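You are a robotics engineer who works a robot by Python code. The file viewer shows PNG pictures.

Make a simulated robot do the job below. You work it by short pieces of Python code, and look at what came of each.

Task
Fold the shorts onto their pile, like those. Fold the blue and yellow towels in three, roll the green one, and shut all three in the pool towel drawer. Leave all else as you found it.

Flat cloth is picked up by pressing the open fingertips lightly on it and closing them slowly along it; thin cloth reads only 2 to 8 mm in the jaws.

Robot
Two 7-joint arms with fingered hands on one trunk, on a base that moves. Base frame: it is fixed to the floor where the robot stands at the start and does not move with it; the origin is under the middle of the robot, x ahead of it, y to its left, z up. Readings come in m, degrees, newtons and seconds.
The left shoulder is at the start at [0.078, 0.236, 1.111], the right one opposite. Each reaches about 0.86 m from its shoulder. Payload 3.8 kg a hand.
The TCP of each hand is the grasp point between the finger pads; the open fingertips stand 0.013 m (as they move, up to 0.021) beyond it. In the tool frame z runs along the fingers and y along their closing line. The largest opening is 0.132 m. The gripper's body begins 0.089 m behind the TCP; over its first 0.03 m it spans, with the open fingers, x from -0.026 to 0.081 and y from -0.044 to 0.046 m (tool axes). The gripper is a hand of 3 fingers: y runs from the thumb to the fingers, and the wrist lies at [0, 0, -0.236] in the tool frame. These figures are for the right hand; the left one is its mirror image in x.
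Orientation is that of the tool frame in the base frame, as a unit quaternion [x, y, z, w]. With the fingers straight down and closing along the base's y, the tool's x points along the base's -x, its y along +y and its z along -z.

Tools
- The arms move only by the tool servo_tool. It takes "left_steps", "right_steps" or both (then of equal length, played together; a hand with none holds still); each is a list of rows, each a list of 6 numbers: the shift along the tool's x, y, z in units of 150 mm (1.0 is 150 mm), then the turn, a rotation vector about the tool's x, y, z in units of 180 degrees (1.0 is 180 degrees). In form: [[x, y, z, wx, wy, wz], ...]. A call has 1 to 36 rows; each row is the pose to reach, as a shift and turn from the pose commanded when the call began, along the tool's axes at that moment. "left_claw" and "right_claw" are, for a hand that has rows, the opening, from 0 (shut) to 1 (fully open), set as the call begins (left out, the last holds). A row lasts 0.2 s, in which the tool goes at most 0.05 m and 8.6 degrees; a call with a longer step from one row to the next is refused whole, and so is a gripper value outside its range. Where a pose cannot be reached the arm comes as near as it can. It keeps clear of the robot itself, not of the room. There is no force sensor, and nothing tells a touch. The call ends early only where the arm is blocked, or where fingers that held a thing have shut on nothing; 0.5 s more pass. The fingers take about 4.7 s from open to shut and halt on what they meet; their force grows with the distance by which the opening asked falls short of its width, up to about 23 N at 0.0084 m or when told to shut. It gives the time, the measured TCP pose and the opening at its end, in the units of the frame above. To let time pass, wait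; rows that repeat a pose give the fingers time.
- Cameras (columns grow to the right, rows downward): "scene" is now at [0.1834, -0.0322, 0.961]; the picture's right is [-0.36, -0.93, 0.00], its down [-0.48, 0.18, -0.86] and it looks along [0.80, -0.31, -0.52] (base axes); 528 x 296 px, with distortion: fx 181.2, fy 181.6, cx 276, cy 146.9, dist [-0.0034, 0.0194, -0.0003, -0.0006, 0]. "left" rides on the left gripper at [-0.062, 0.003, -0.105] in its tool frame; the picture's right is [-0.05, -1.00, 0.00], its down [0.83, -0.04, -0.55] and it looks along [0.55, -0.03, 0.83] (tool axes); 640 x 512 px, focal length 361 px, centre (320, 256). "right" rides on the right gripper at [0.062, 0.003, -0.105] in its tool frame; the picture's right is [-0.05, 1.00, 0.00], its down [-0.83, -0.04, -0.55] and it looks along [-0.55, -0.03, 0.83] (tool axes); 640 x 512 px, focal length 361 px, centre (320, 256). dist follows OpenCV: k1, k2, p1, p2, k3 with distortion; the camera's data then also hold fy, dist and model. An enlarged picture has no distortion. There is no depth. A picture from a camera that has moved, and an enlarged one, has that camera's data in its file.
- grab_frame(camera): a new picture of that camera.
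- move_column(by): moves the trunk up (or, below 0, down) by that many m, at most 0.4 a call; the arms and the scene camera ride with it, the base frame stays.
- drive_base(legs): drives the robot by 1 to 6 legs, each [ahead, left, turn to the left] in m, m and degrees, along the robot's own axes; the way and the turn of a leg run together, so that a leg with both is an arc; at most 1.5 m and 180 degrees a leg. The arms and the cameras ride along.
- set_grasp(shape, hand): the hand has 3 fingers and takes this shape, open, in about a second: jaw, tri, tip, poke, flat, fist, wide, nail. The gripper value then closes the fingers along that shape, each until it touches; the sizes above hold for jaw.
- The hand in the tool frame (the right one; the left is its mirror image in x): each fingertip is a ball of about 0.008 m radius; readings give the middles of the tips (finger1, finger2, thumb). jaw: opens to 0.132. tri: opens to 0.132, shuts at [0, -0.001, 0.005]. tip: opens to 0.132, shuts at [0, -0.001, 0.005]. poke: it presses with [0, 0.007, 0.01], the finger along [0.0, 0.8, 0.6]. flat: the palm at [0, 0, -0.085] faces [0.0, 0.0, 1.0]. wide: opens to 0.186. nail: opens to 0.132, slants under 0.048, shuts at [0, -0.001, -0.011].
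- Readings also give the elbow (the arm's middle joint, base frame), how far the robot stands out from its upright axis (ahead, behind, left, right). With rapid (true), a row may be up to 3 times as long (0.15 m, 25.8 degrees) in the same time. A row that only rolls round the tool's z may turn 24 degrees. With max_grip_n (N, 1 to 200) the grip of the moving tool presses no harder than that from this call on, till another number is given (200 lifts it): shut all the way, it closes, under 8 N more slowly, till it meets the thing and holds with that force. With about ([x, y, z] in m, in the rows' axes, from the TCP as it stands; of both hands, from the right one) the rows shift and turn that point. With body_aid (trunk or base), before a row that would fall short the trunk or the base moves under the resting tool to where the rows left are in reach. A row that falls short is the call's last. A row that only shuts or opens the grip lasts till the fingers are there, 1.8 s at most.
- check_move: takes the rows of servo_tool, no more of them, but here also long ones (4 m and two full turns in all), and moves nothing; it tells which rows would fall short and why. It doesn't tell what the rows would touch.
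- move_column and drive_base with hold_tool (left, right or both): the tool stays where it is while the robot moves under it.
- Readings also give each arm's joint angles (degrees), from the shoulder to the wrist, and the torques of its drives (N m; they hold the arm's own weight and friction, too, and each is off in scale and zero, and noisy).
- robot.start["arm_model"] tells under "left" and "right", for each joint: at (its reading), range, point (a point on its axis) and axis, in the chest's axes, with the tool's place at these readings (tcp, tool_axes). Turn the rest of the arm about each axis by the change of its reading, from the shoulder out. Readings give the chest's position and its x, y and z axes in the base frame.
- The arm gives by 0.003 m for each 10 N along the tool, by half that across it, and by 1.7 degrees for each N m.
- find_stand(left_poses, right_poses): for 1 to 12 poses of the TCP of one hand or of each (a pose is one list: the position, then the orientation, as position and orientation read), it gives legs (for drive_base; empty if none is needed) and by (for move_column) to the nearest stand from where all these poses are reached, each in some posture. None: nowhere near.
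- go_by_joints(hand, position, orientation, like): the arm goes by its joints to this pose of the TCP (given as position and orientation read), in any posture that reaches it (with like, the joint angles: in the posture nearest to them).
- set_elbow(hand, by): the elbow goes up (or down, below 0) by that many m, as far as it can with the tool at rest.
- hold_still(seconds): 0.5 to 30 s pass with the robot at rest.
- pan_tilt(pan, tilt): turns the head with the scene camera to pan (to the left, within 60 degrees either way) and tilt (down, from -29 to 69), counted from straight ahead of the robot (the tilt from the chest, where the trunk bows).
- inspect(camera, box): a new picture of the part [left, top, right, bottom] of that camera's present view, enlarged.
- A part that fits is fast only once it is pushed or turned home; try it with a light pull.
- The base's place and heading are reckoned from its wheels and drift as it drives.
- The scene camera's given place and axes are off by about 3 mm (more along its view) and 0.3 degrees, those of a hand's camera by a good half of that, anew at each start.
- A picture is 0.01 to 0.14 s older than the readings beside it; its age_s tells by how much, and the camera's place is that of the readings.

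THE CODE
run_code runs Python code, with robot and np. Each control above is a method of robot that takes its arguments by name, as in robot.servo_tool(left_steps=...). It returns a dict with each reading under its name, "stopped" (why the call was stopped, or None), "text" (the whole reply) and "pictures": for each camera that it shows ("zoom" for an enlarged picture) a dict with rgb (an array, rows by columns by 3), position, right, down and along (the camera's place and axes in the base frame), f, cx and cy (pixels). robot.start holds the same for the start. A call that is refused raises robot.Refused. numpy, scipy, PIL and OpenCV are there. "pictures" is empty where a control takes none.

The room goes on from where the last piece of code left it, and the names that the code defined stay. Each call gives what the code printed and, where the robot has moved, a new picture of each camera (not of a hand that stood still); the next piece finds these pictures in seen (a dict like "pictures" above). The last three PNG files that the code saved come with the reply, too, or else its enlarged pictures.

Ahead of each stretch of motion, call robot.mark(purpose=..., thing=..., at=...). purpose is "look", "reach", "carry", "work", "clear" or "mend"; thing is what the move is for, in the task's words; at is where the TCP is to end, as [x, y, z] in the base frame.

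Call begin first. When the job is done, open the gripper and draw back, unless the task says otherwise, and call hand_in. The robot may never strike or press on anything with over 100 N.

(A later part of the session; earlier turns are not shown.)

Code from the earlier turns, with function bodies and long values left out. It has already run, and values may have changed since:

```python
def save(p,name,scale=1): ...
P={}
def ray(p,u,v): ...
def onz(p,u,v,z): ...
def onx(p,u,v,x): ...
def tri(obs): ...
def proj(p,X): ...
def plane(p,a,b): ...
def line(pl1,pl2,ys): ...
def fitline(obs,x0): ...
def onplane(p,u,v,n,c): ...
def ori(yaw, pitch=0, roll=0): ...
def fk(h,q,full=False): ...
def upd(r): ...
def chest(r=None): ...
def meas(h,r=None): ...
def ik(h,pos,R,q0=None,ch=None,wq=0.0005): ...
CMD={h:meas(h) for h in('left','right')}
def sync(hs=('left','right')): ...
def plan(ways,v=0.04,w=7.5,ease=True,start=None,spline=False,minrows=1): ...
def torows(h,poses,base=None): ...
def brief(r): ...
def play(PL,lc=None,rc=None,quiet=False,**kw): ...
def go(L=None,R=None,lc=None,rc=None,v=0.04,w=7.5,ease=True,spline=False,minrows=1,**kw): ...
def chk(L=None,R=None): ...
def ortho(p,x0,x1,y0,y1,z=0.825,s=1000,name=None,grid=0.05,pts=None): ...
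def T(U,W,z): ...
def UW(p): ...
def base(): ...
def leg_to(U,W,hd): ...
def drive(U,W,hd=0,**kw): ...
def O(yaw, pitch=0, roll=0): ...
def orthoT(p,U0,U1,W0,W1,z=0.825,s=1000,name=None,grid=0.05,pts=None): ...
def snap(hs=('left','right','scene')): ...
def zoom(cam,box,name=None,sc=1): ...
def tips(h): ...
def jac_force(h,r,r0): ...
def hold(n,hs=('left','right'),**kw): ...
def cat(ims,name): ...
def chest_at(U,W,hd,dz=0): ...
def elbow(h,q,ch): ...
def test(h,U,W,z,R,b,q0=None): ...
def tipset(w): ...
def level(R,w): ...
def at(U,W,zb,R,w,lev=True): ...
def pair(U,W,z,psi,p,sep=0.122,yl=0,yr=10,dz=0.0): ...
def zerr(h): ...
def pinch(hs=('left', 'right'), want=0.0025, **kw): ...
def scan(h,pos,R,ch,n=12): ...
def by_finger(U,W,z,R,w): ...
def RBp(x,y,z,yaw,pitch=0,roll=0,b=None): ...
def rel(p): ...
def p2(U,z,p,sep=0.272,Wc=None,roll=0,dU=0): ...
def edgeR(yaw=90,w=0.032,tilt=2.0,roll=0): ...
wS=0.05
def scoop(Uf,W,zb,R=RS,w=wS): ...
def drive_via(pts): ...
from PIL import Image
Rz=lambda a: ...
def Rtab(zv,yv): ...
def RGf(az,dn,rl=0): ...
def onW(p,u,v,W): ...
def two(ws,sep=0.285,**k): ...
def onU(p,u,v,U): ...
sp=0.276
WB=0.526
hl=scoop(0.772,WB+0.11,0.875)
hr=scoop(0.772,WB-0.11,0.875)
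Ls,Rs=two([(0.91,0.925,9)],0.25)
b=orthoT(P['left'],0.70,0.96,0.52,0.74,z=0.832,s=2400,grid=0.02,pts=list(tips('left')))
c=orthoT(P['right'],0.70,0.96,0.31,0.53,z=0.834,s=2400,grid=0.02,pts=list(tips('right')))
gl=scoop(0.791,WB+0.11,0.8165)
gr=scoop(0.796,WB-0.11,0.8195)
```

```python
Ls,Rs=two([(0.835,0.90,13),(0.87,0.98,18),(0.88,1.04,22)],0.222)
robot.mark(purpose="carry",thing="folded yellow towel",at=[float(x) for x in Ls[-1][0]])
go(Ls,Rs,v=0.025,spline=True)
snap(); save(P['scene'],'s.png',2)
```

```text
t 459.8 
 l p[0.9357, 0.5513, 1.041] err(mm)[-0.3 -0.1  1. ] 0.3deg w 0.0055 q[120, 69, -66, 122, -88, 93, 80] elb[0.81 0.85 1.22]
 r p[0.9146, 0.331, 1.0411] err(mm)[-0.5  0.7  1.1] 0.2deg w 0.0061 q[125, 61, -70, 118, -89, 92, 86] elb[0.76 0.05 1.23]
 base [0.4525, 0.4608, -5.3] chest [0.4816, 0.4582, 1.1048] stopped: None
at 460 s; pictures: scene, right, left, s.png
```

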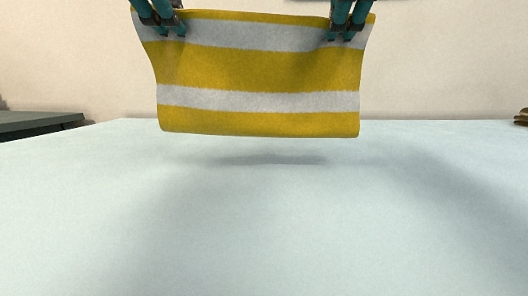

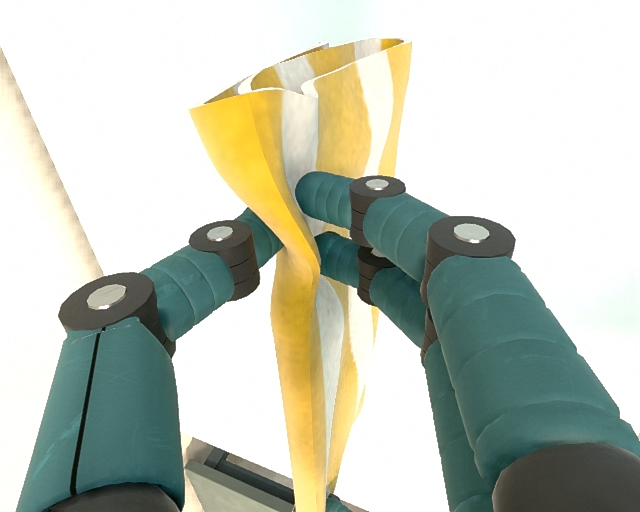

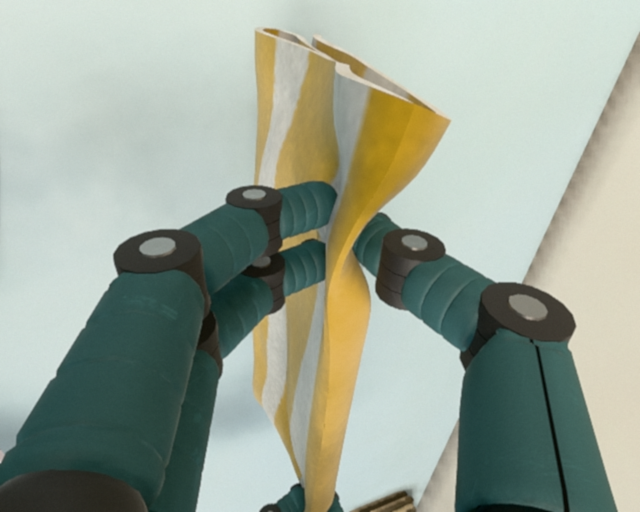

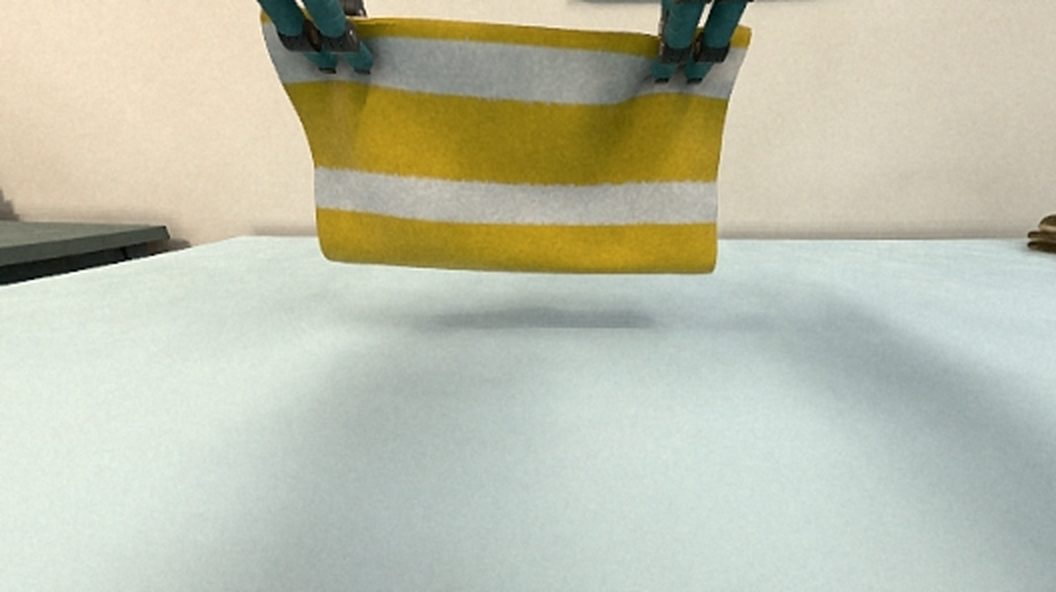

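```python
robot.mark(purpose="carry",thing="folded yellow towel",at=[float(x) for x in T(0.35,-0.21,1.04)])
drive_via([(-0.13,0.28,0),(-0.12,-0.30,0)])
upd(robot.pan_tilt(pan=0,tilt=35))
snap(); save(P['scene'],'s.png',2)
print(UW(CMD['left'][0]),UW(CMD['right'][0]))
a=orthoT(P['scene'],0.18,0.70,-0.66,-0.02,z=0.70,s=1000)
b=orthoT(P['left'],0.18,0.70,-0.66,-0.02,z=0.70,s=1000)
c=orthoT(P['right'],0.18,0.70,-0.66,-0.02,z=0.70,s=1000)
cat([a,b,c],'o.png')
```

```text
took 8.6 now UW [-0.1316 -0.2922] hd -0.3 None
[ 0.3412 -0.158   1.0406] [ 0.3399 -0.3793  1.04  ]
at 470 s; pictures: scene, right, left, s.png, o.png
```

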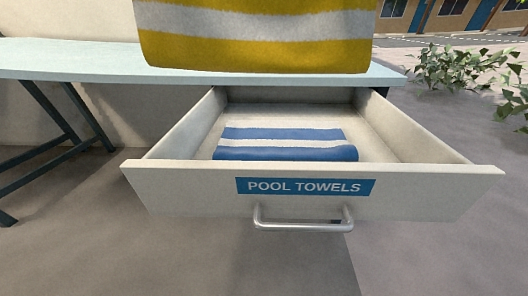

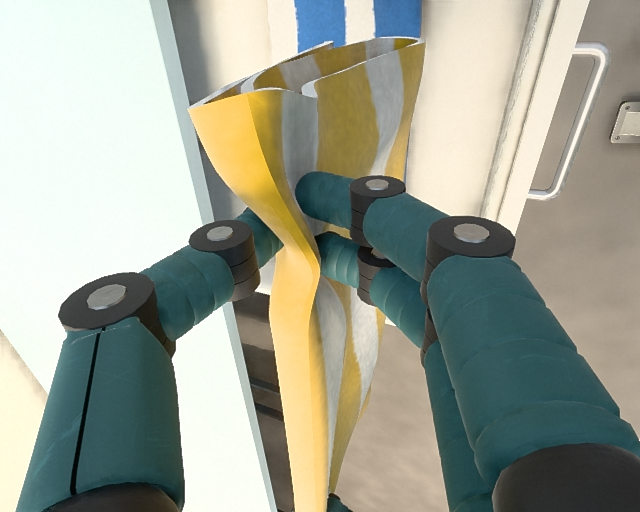

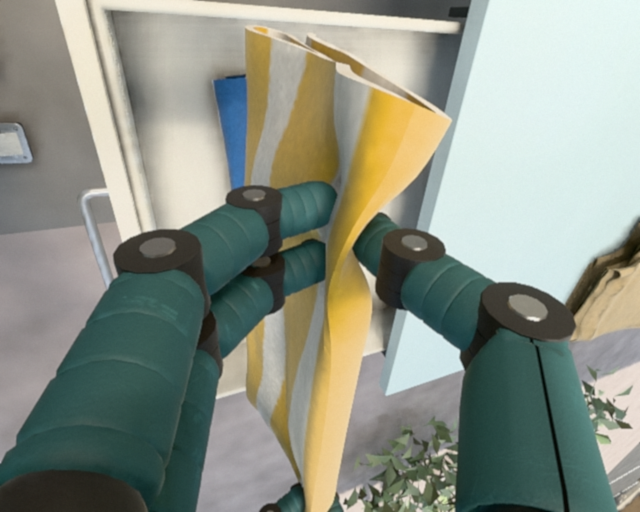

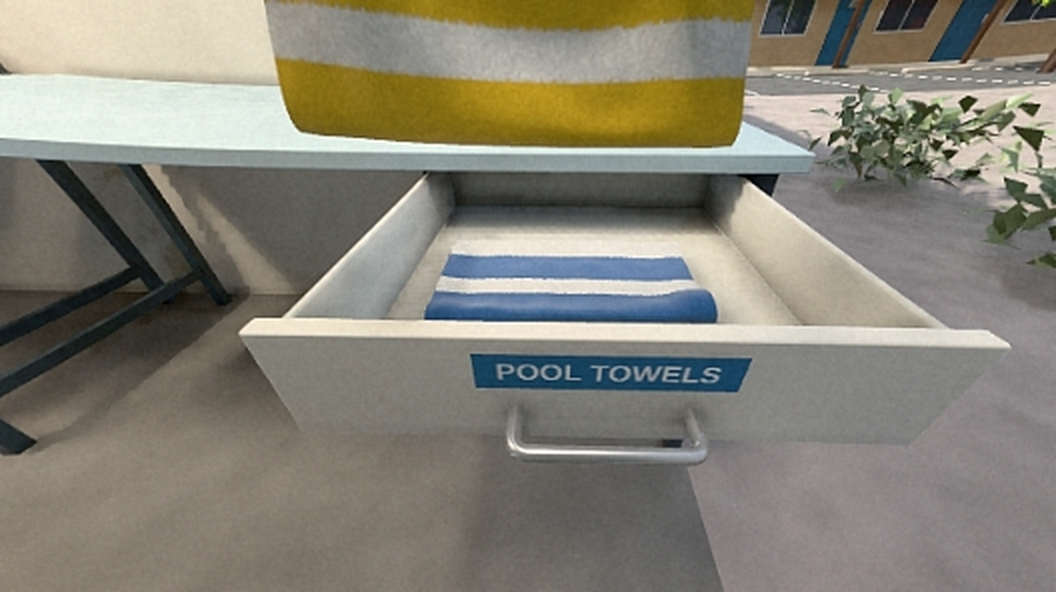

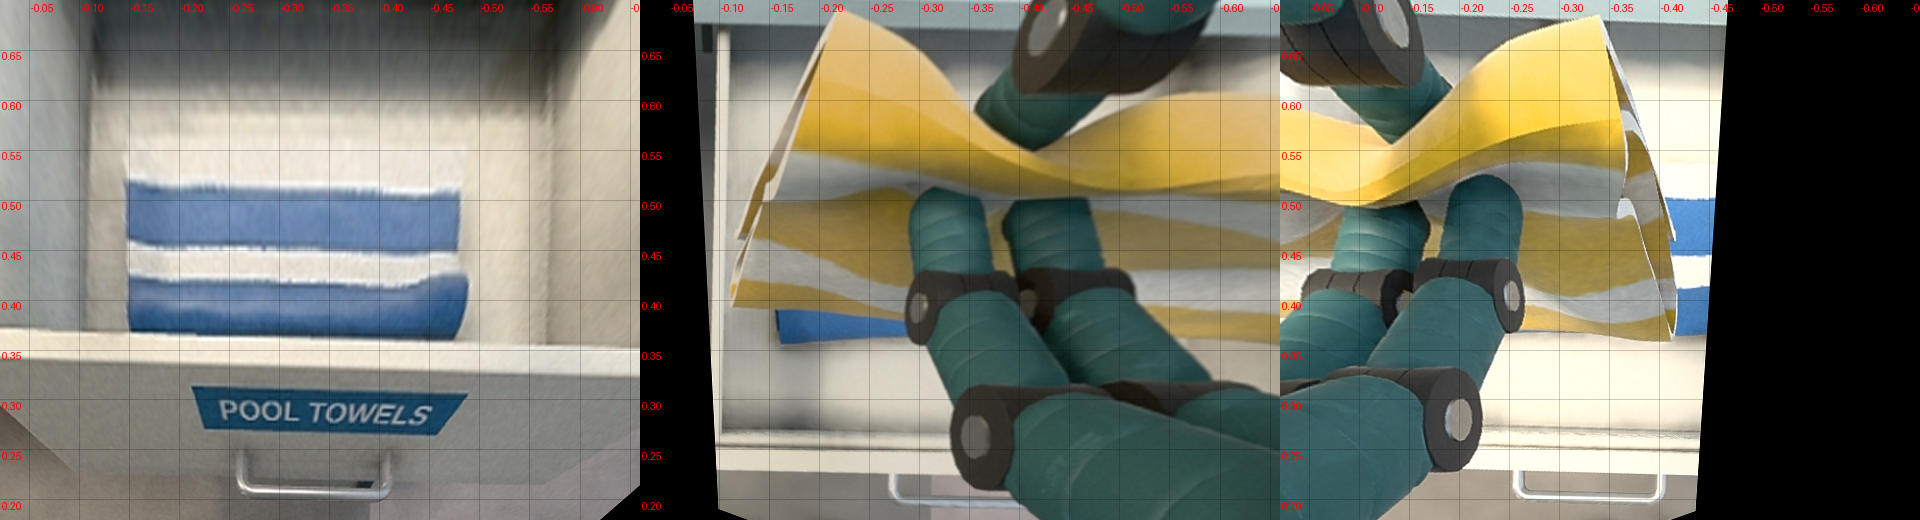

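```python
X,e=tri([(P['scene'],149,65),(P['left'],258,30)]); print('bl',UW(X),e)
X,e=tri([(P['scene'],367,72),(P['right'],409,42)]); print('br',UW(X),e)
print('back floor',UW(onz(P['scene'],289,104,0.688)),'table edge',UW(onz(P['scene'],289,76,0.82)))
print('blue near left',UW(onz(P['left'],213,81,0.70)))
for uv in [(298,20),(346,20),(374,20),(421,20),(268,20)]: print(UW(onz(P['right'],*uv,0.70)))
z=zoom('scene',[195,95,385,175],'z1.png',2)
print('table edge L',UW(onz(P['left'],490,5,0.82)),UW(onz(P['left'],395,395,0.82)))
```

```text
bl [ 0.3558 -0.1024  0.8978] [0.0038396760144538515, 0.0038396760144538324]
br [ 0.34  -0.427  0.891] [0.0025575349833327956, 0.002557534983332735]
back floor [ 0.725  -0.3457  0.688 ] table edge [ 0.6091 -0.3328  0.82  ]
blue near left [ 0.355  -0.1612  0.7   ]
[ 0.4994 -0.4372  0.7   ]
[ 0.4433 -0.4344  0.7   ]
[ 0.4128 -0.4329  0.7   ]
[ 0.3648 -0.4305  0.7   ]
[ 0.5372 -0.4391  0.7   ]
table edge L [ 0.5962 -0.0828  0.82  ] [ 0.6035 -0.6718  0.82  ]
at 470 s; pictures: z1.png
```

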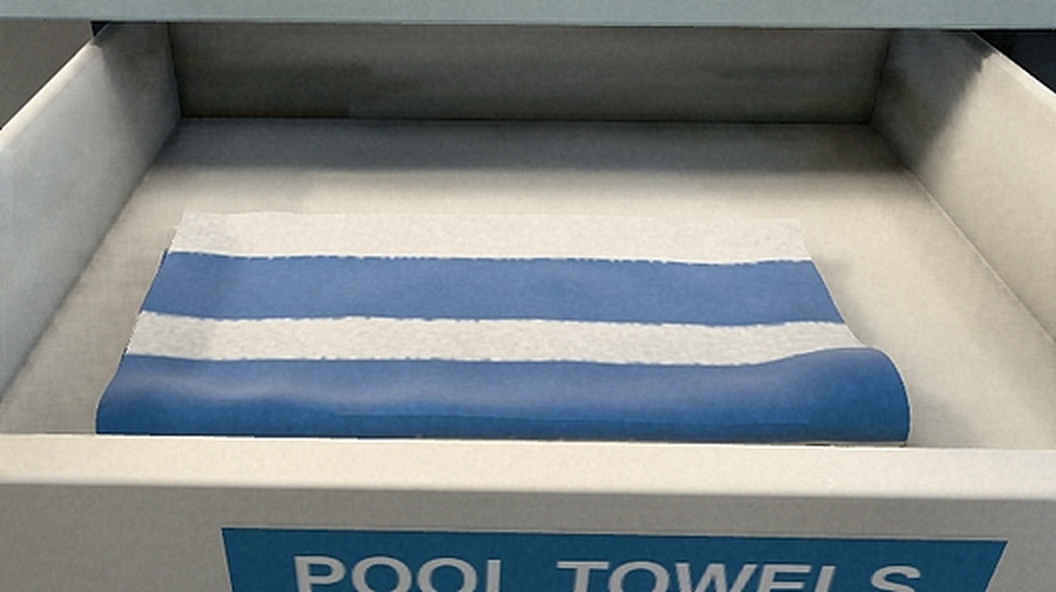

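```python
WB=-0.321
ws=[(0.47,0.96,21),(0.533,0.88,20),(0.533,0.846,18),(0.497,0.813,14),(0.448,0.777,8),(0.407,0.744,2)]
Ls,Rs=two(ws,0.222,dU=-0.002); r=chk(Ls,Rs)
if 'every row' in r['text']:
    robot.mark(purpose="carry",thing="folded yellow towel",at=[float(x) for x in Ls[-1][0]])
    go(Ls[:2],Rs[:2],v=0.028,spline=True,quiet=True)
    go(Ls[2:],Rs[2:],v=0.018,spline=True)
    snap(); zoom('scene',[195,75,385,175],'z1.png',2)
```

```text
every row is in reach
left fingertips at the last pose, as now bent (base frame): [[0.383, -0.234, 0.74], [0.382, -0.258, 0.74], [0.402, -0.248, 0.74]]
right fingertips at the last pose, as now bent (base frame): [[0.366, -0.48, 0.74], [0.367, -0.456, 0.74], [0.387, -0.47, 0.741]]
t 475.5 
 l p[0.3839, -0.2463, 0.7442] err(mm)[0.5 0.9 0.2] 0.3deg w 0.0052 q[96, 43, -80, 86, -100, 76, 66] elb[0.25 0.02 1.05]
 r p[0.367, -0.4672, 0.7442] err(mm)[0.5 1.4 0.2] 0.3deg w 0.0061 q[96, 50, -83, 89, -98, 73, 60] elb[ 0.17 -0.68  1.07]
 base [-0.1584, -0.2783, -5.7] chest [-0.1292, -0.2793, 1.104] stopped: None
at 475 s; pictures: scene, right, left, z1.png
```

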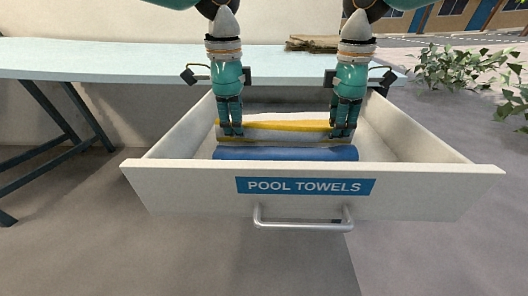

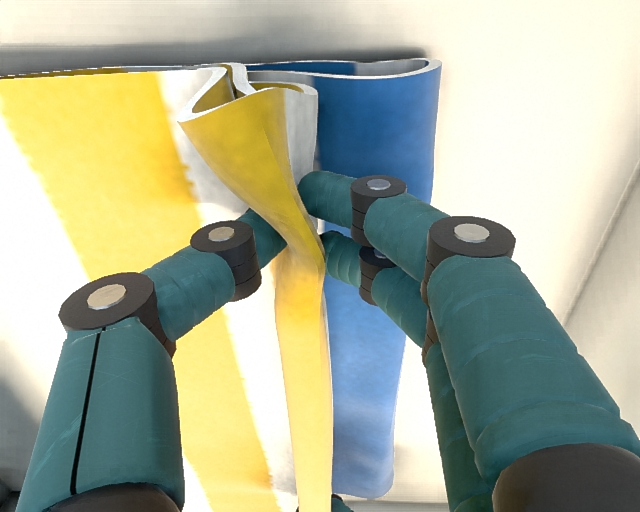

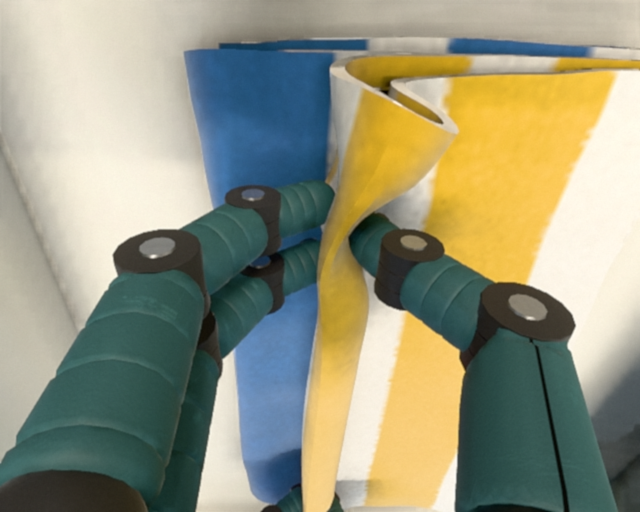

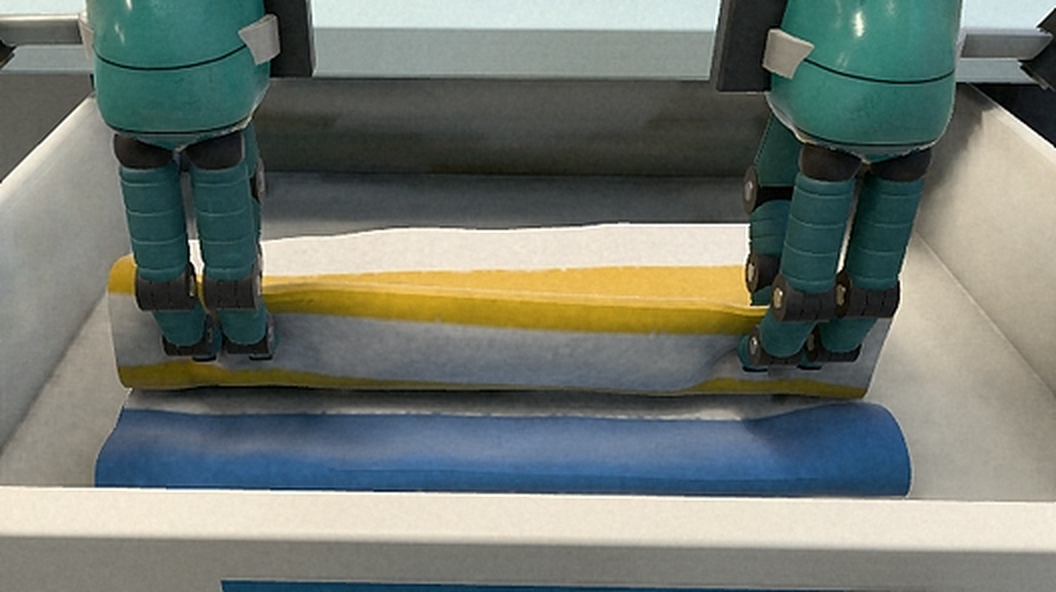

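```python
robot.mark(purpose="clear",thing="folded yellow towel",at=[float(x) for x in T(0.36,-0.21,0.90)])
Ls,Rs=two([(0.354,0.743,0)],0.222)
go(Ls,Rs,lc=0.34,rc=0.34,v=0.0075,ease=False,quiet=True)
snap(('left','right')); cat([Image.fromarray(P[h]['rgb']) for h in('left','right')],'z0.png')
Ls,Rs=two([(0.352,0.80,2),(0.36,0.92,10)],0.26)
go(Ls,Rs,spline=True,v=0.035)
snap(); zoom('scene',[195,85,385,175],'z1.png',2)
b=orthoT(P['left'],0.22,0.64,-0.60,-0.06,z=0.715,s=1200)
c=orthoT(P['right'],0.22,0.64,-0.60,-0.06,z=0.715,s=1200)
cat([b,c],'o.png')
```

```text
t 479.3 
 l p[0.3405, -0.223, 0.9202] err(mm)[0.1 1.  0.2] 0.2deg w 0.0455 q[110, 58, -73, 111, -93, 87, 78] elb[0.24 0.07 1.15]
 r p[0.3164, -0.4824, 0.9201] err(mm)[0.4 0.5 0.1] 0.2deg w 0.0452 q[109, 68, -75, 114, -91, 84, 72] elb[ 0.13 -0.74  1.16]
 base [-0.1584, -0.2783, -5.7] chest [-0.1294, -0.2792, 1.1041] stopped: None
at 479 s; pictures: scene, right, left, z0.png, z1.png, o.png
```

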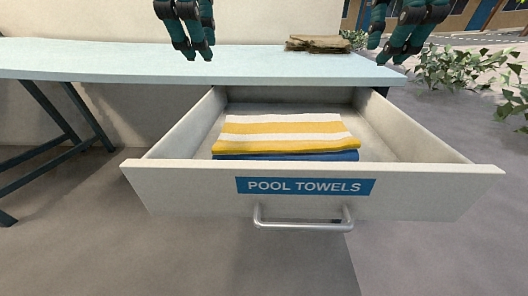

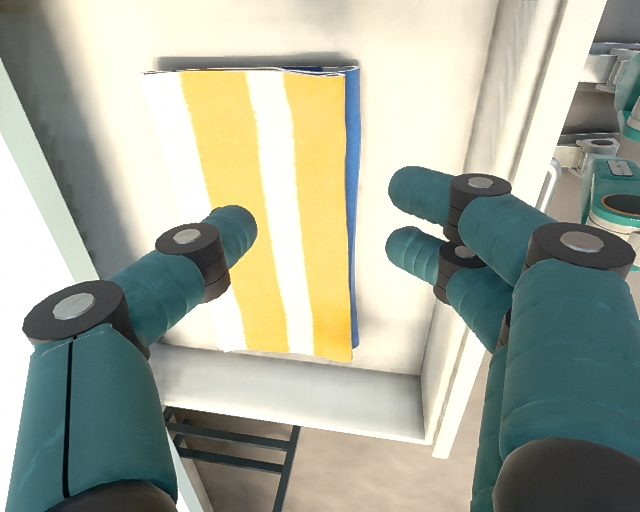

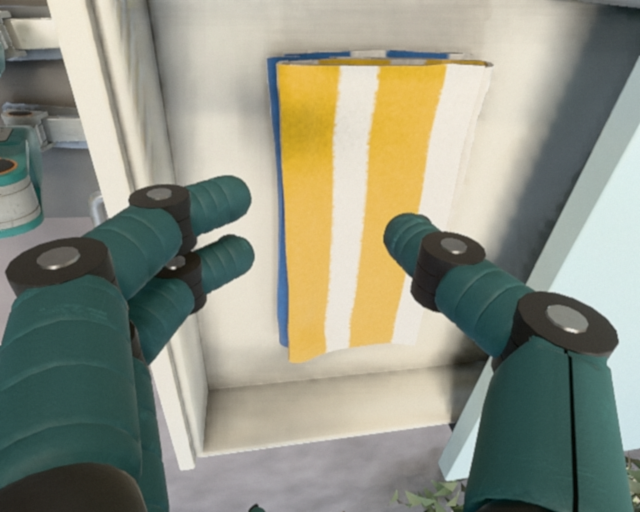

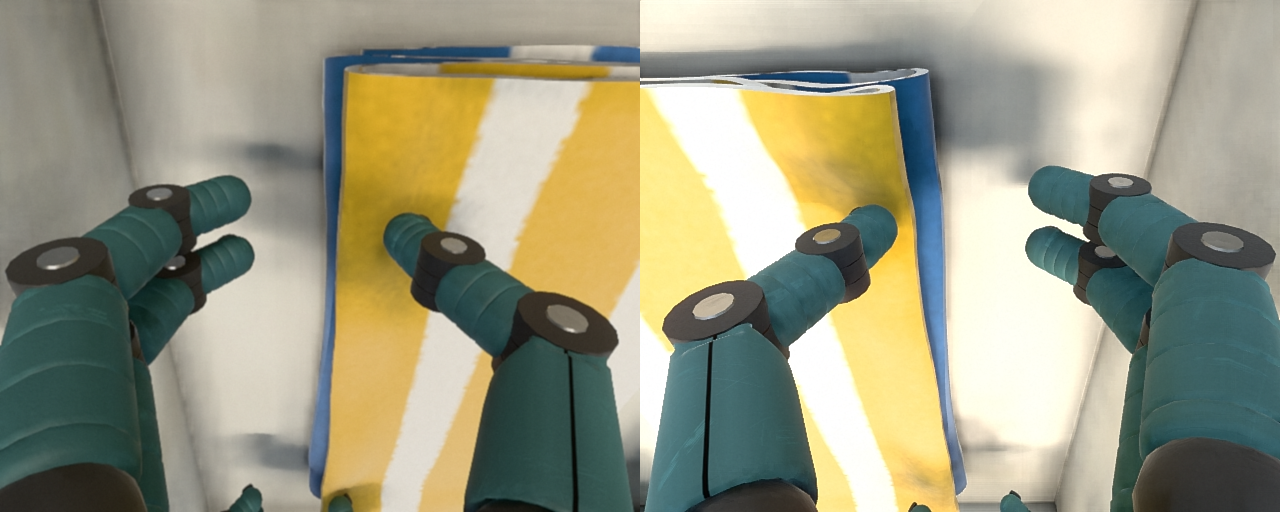

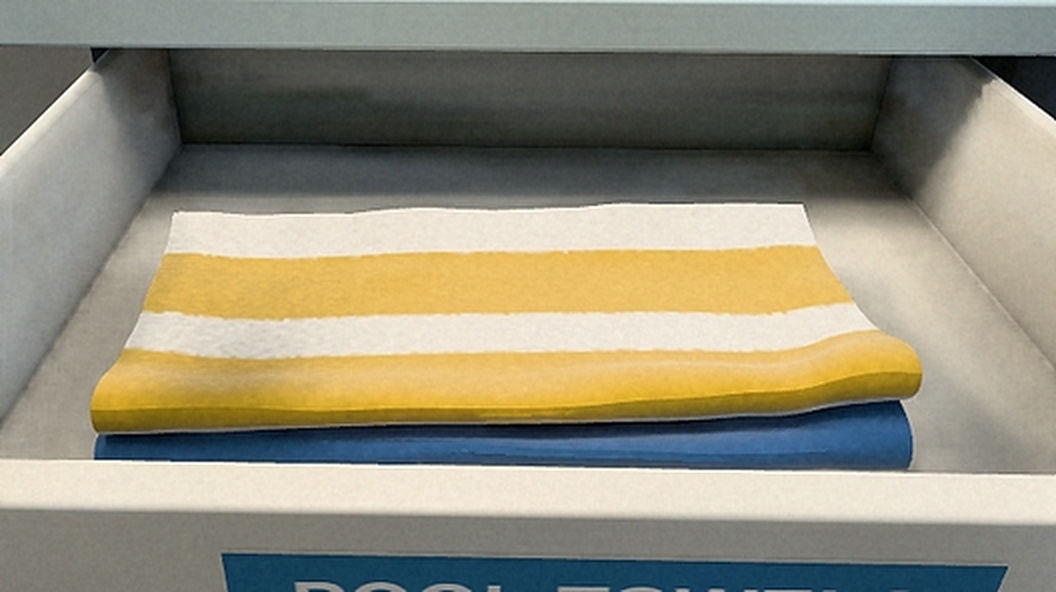

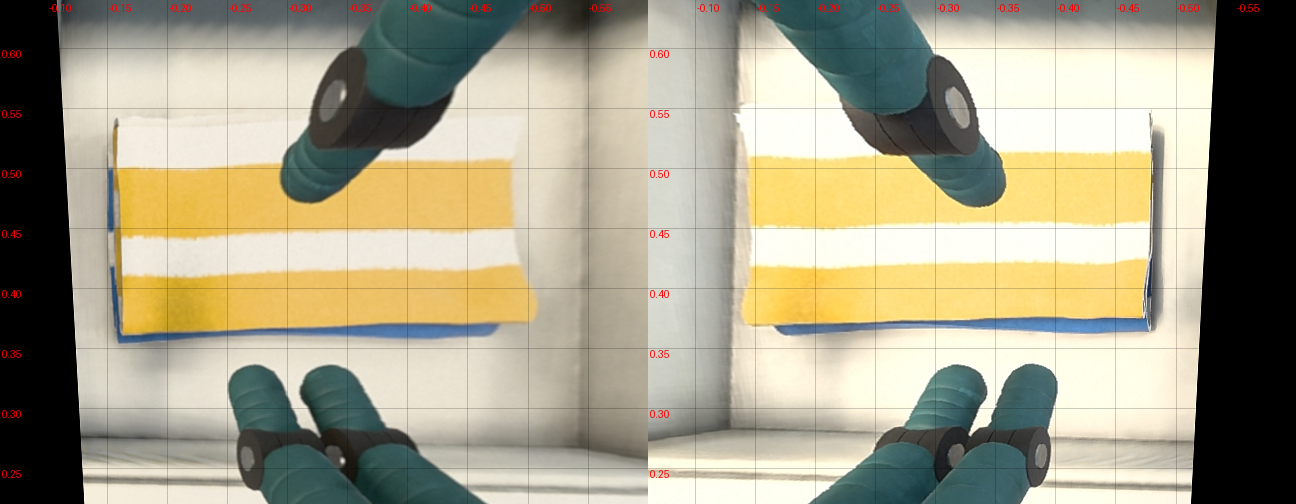

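```python
robot.mark(purpose="look",thing="green towel",at=[float(x) for x in CMD['left'][0]])
upd(robot.pan_tilt(pan=60,tilt=15))
snap(('scene',)); save(P['scene'],'s.png',2)
zoom('scene',[100,40,300,150],'z1.png',2)
```

```text
at 481 s; pictures: scene, s.png, z1.png
```

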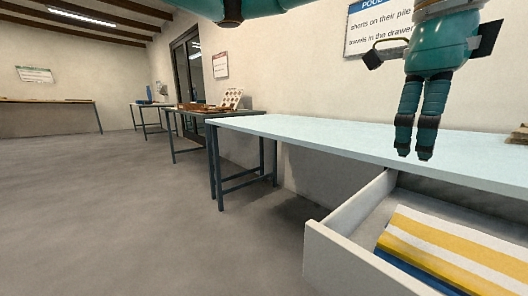

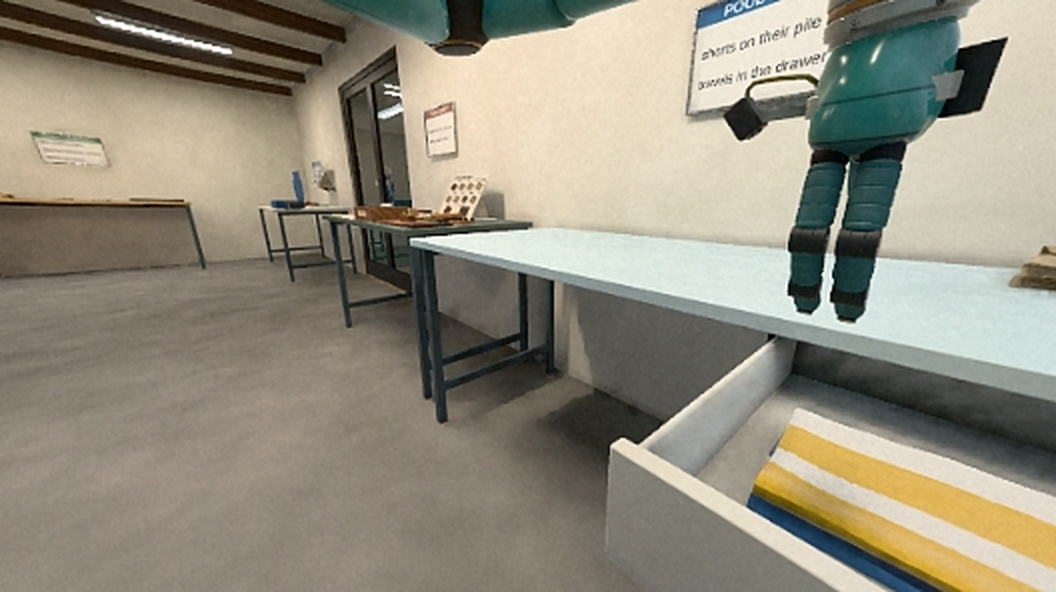

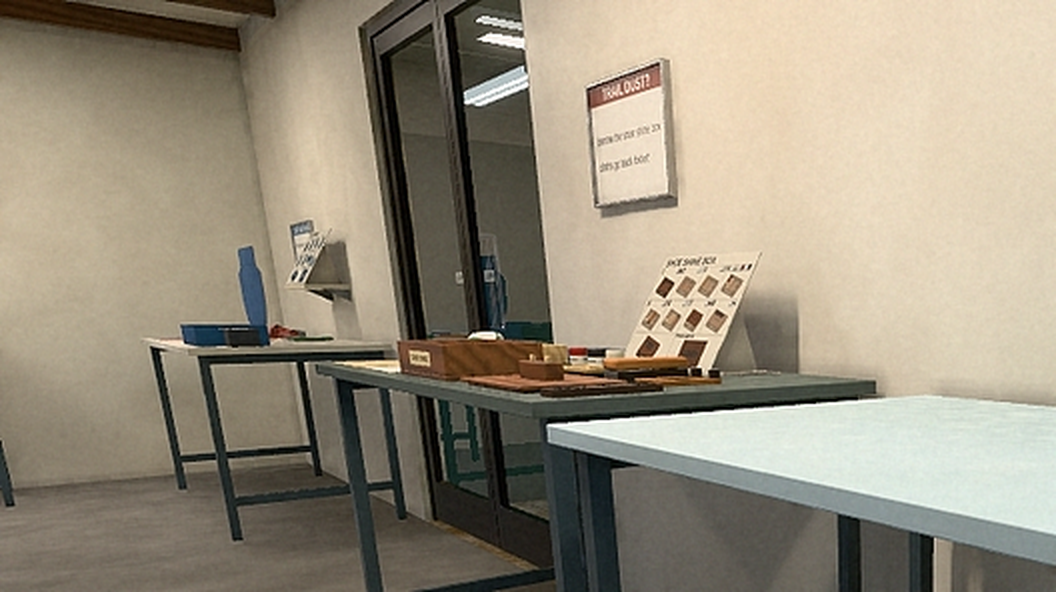

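```python
p=P['scene']; z=zoom('scene',[100,40,300,150])
print(z['rgb'].shape)
print('legs',UW(onz(p,174.5,163.5,0)),UW(onz(p,213,199.5,0)),UW(onz(p,221,211,0)))
for W in (2.0,2.2,2.4,2.6,2.8): print(onW(z,485/2,336/2,W), onW(z,317/2,365/2,W))
print(onW(z,535/2,403/2,1.35))
```

```text
(296, 528, 3)
legs [0.7763 2.7894 0.    ] [0.7208 1.3808 0.    ] [ 0.6831  1.1473 -0.    ]
[0.8693 2.     0.9355] [0.5408 2.     0.8855]
[0.9448 2.2    0.931 ] [0.5868 2.2    0.8765]
[1.0203 2.4    0.9265] [0.6327 2.4    0.8675]
[1.0958 2.6    0.922 ] [0.6786 2.6    0.8585]
[1.1712 2.8    0.9175] [0.7246 2.8    0.8495]
[0.6909 1.35   0.8437]
at 481 s; pictures: 613_zoom.png
```

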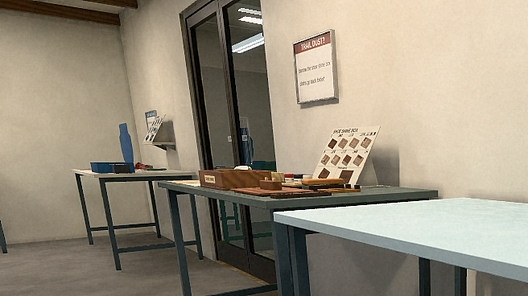

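```python
robot.mark(purpose="reach",thing="green towel",at=[float(x) for x in T(0.80,2.42,1.14)])
go(RBp(0.49,0.20,1.14,90,28),RBp(0.49,-0.20,1.14,90,28),quiet=True)
drive_via([(-0.12,0.30,0),(0.05,1.35,0),(0.28,2.40,0)])
upd(robot.pan_tilt(pan=0,tilt=12))
snap(); save(P['scene'],'s.png',2)
```

```text
took 24.0 now UW [0.2747 2.4289] hd -0.7 None
at 508 s; pictures: scene, right, left, s.png
```

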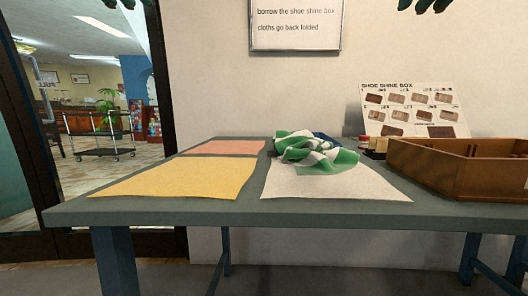

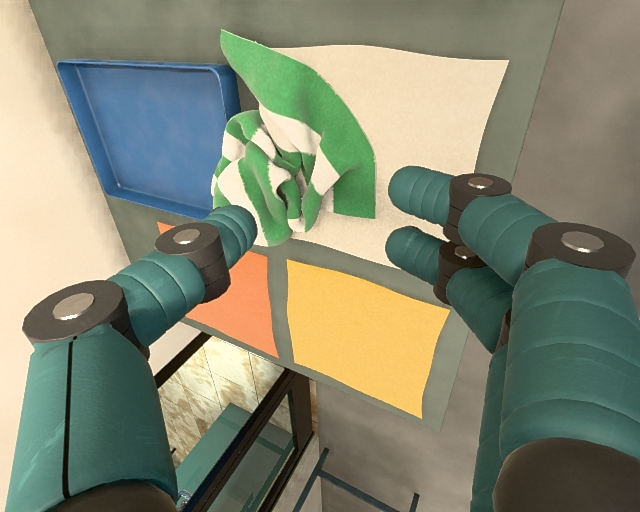

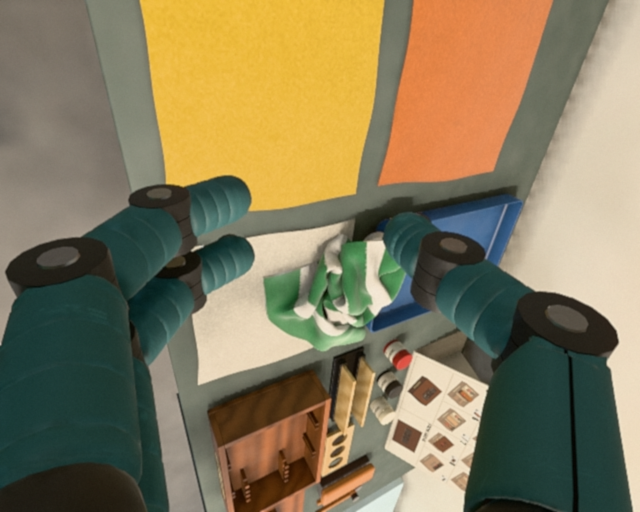

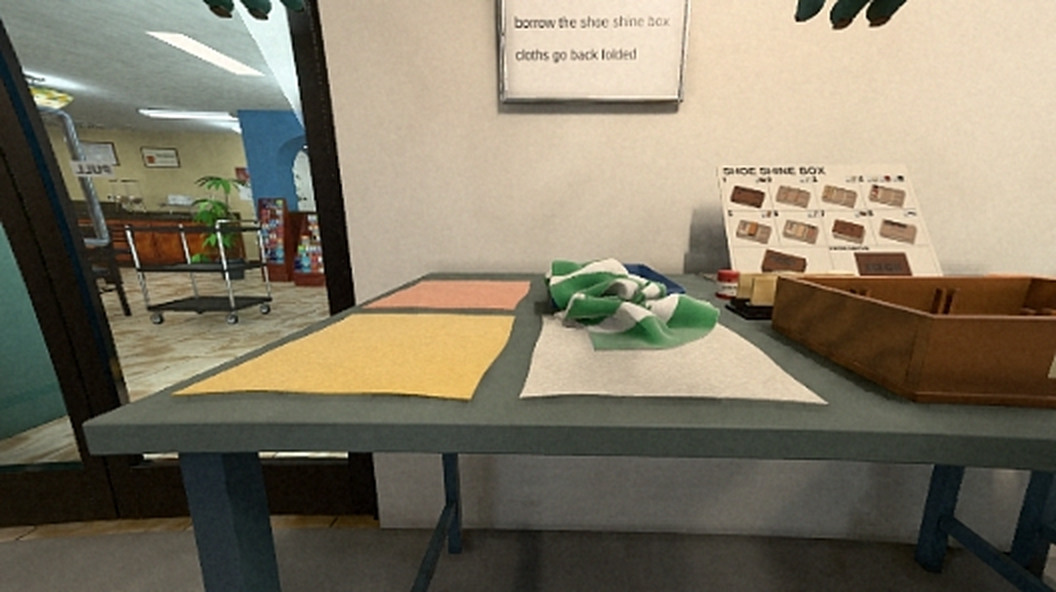

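```python
zs=zoom('scene',[262,115,372,185],'z1.png',2)
zr=zoom('right',[170,10,420,260],'z2.png',1.6)
zl=zoom('left',[240,205,420,365],'z3.png',1.6)
G0={k:dict(P[k]) for k in P}
```

```text
at 508 s; pictures: z1.png, z2.png, z3.png
```

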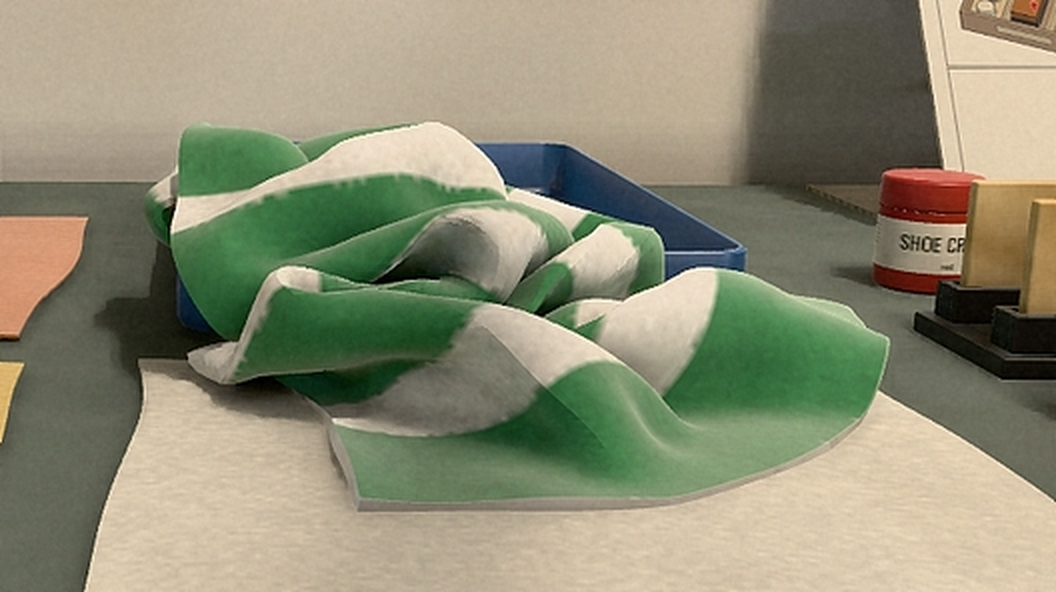

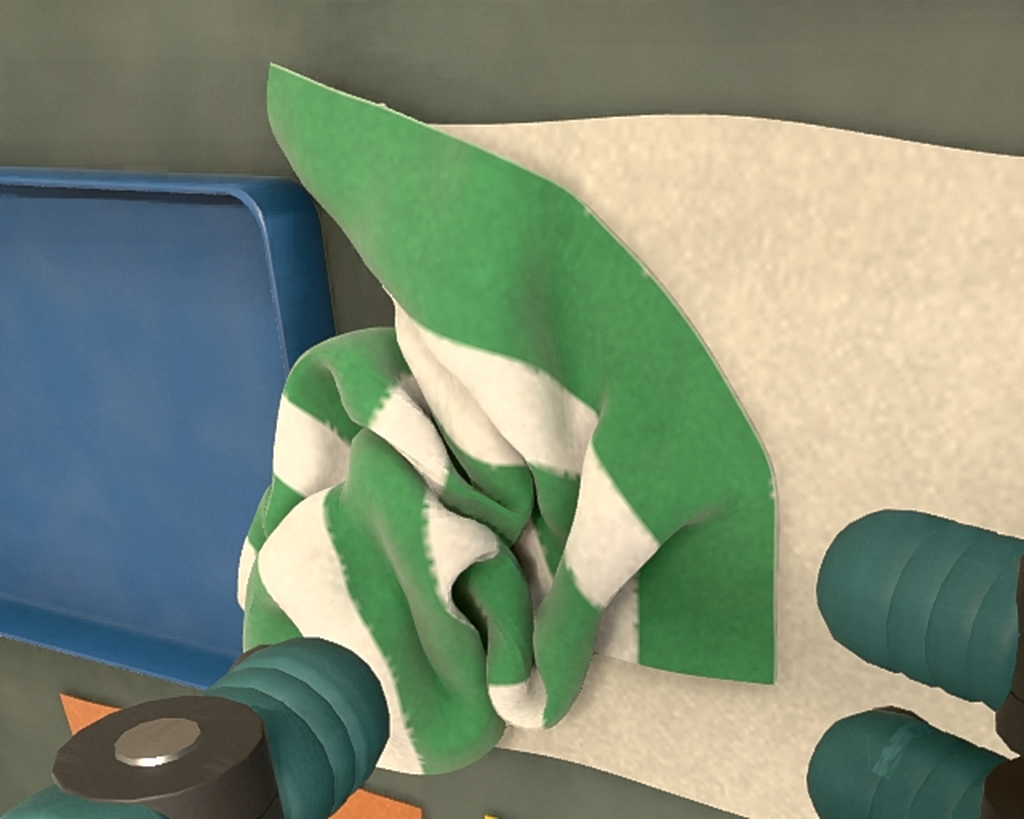

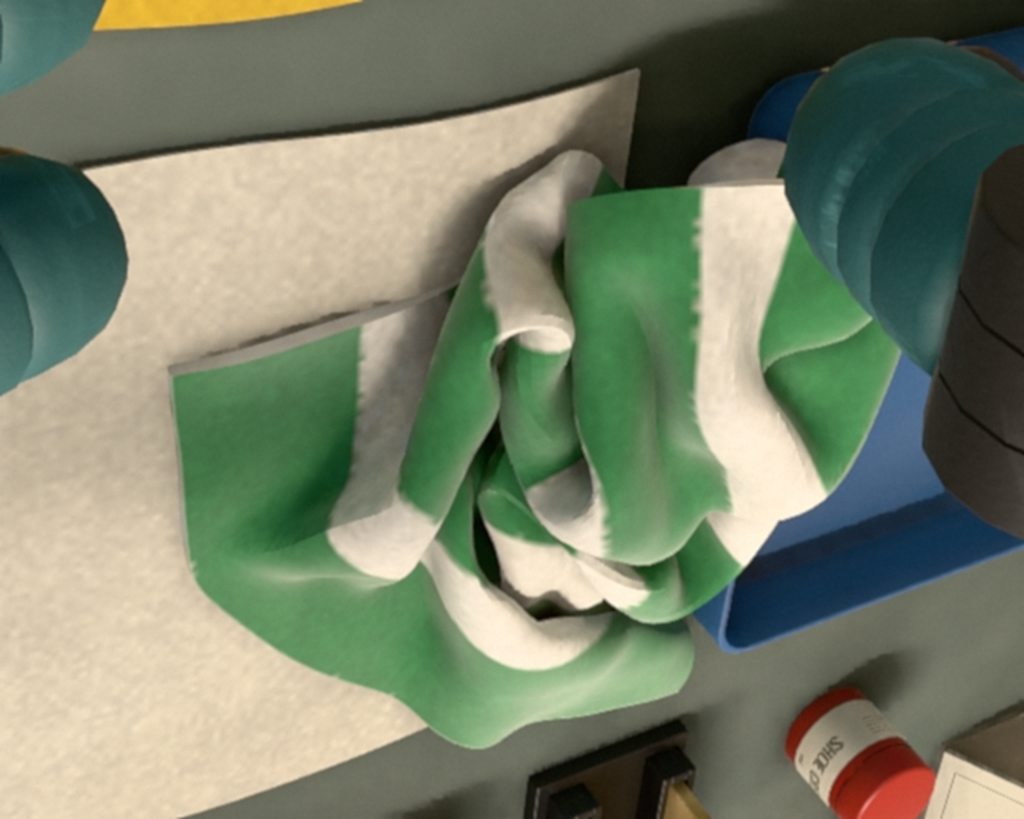

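```python
def t3(name,s=None,r=None,l=None):
    o=[]
    if s:o.append((zs,s[0]/2,s[1]/2))
    if r:o.append((zr,r[0]/1.6,r[1]/1.6))
    if l:o.append((zl,l[0]/1.6,l[1]/1.6))
    X,e=tri(o); print(name,UW(X).round(4),np.round(e,4)); return X
A_=t3('A',(358,500),(774,683),(174,374))
B_=t3('B',None,(272,65),(680,690)); t3('B',(865,322),(272,65),(680,690))
t3('bump',(888,340),(555,185),(485,747))
t3('kink',(670,497),(772,475),(196,572))
t3('stripe',(335,424),(640,662),(360,328))
t3('white far-left',(140,361),None,(638,71))
t3('tray',(745,250),(245,195),(732,648))
t3('top',(200,125),None,(572,205))
for nm,a,b in [('white near-left',(260.5,198.5),(None)),]: pass
X,e=tri([(G0['scene'],413.5,201.5),(G0['right'],509,60),(G0['left'],199,384)]); print('white near right',UW(X),e)
X,e=tri([(G0['scene'],87,197),(G0['right'],422,417)]); print('yellow near left',UW(X),e)
a=orthoT(G0['right'],0.66,1.25,2.05,2.55,z=0.85,s=1300); b=orthoT(G0['left'],0.66,1.25,2.05,2.55,z=0.85,s=1300); cat([a,b],'o.png')
```

```text
A [0.8528 2.3695 0.8483] [0.0016 0.0022 0.0022]
B [1.0416 2.1602 0.8537] [0.0016 0.0016]
B [1.0424 2.1563 0.8505] [0.0052 0.0049 0.0006]
bump [0.9351 2.1963 0.8688] [0.0023 0.0092 0.0097]
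kink [0.8566 2.2888 0.8462] [0.0019 0.002  0.0021]
stripe [0.9081 2.3695 0.8512] [0.0015 0.0025 0.0025]
white far-left [0.9947 2.4303 0.8469] [0.0001 0.0001]
tray [1.0458 2.1986 0.875 ] [0.0012 0.0018 0.0028]
top [0.9326 2.4255 0.9259] [0.0187 0.0187]
white near right [0.7382 2.1955 0.8434] [0.000526381988690035, 0.0005292447246276925, 0.0004552239964509086]
yellow near left [0.7626 2.739  0.8427] [0.00045040148747489163, 0.0004504014874753151]
at 508 s; pictures: o.png
```

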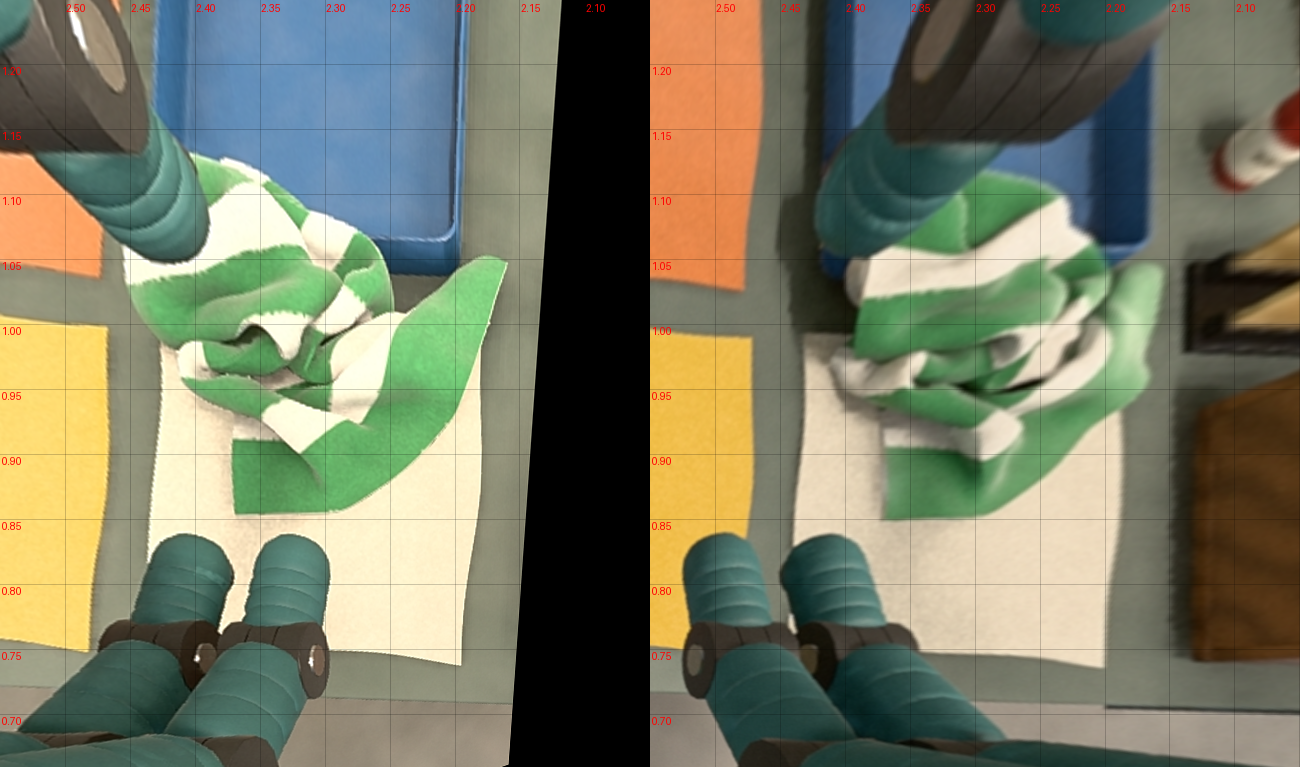

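```python
zl2=zoom('left',[300,305,420,405],'z3.png',1.6)
zs2=zoom('scene',[325,120,405,175],'z1.png',2)
zr2=zoom('right',[200,15,320,115],'z2.png',1.6)
```

```text
at 508 s; pictures: z3.png, z1.png, z2.png
```

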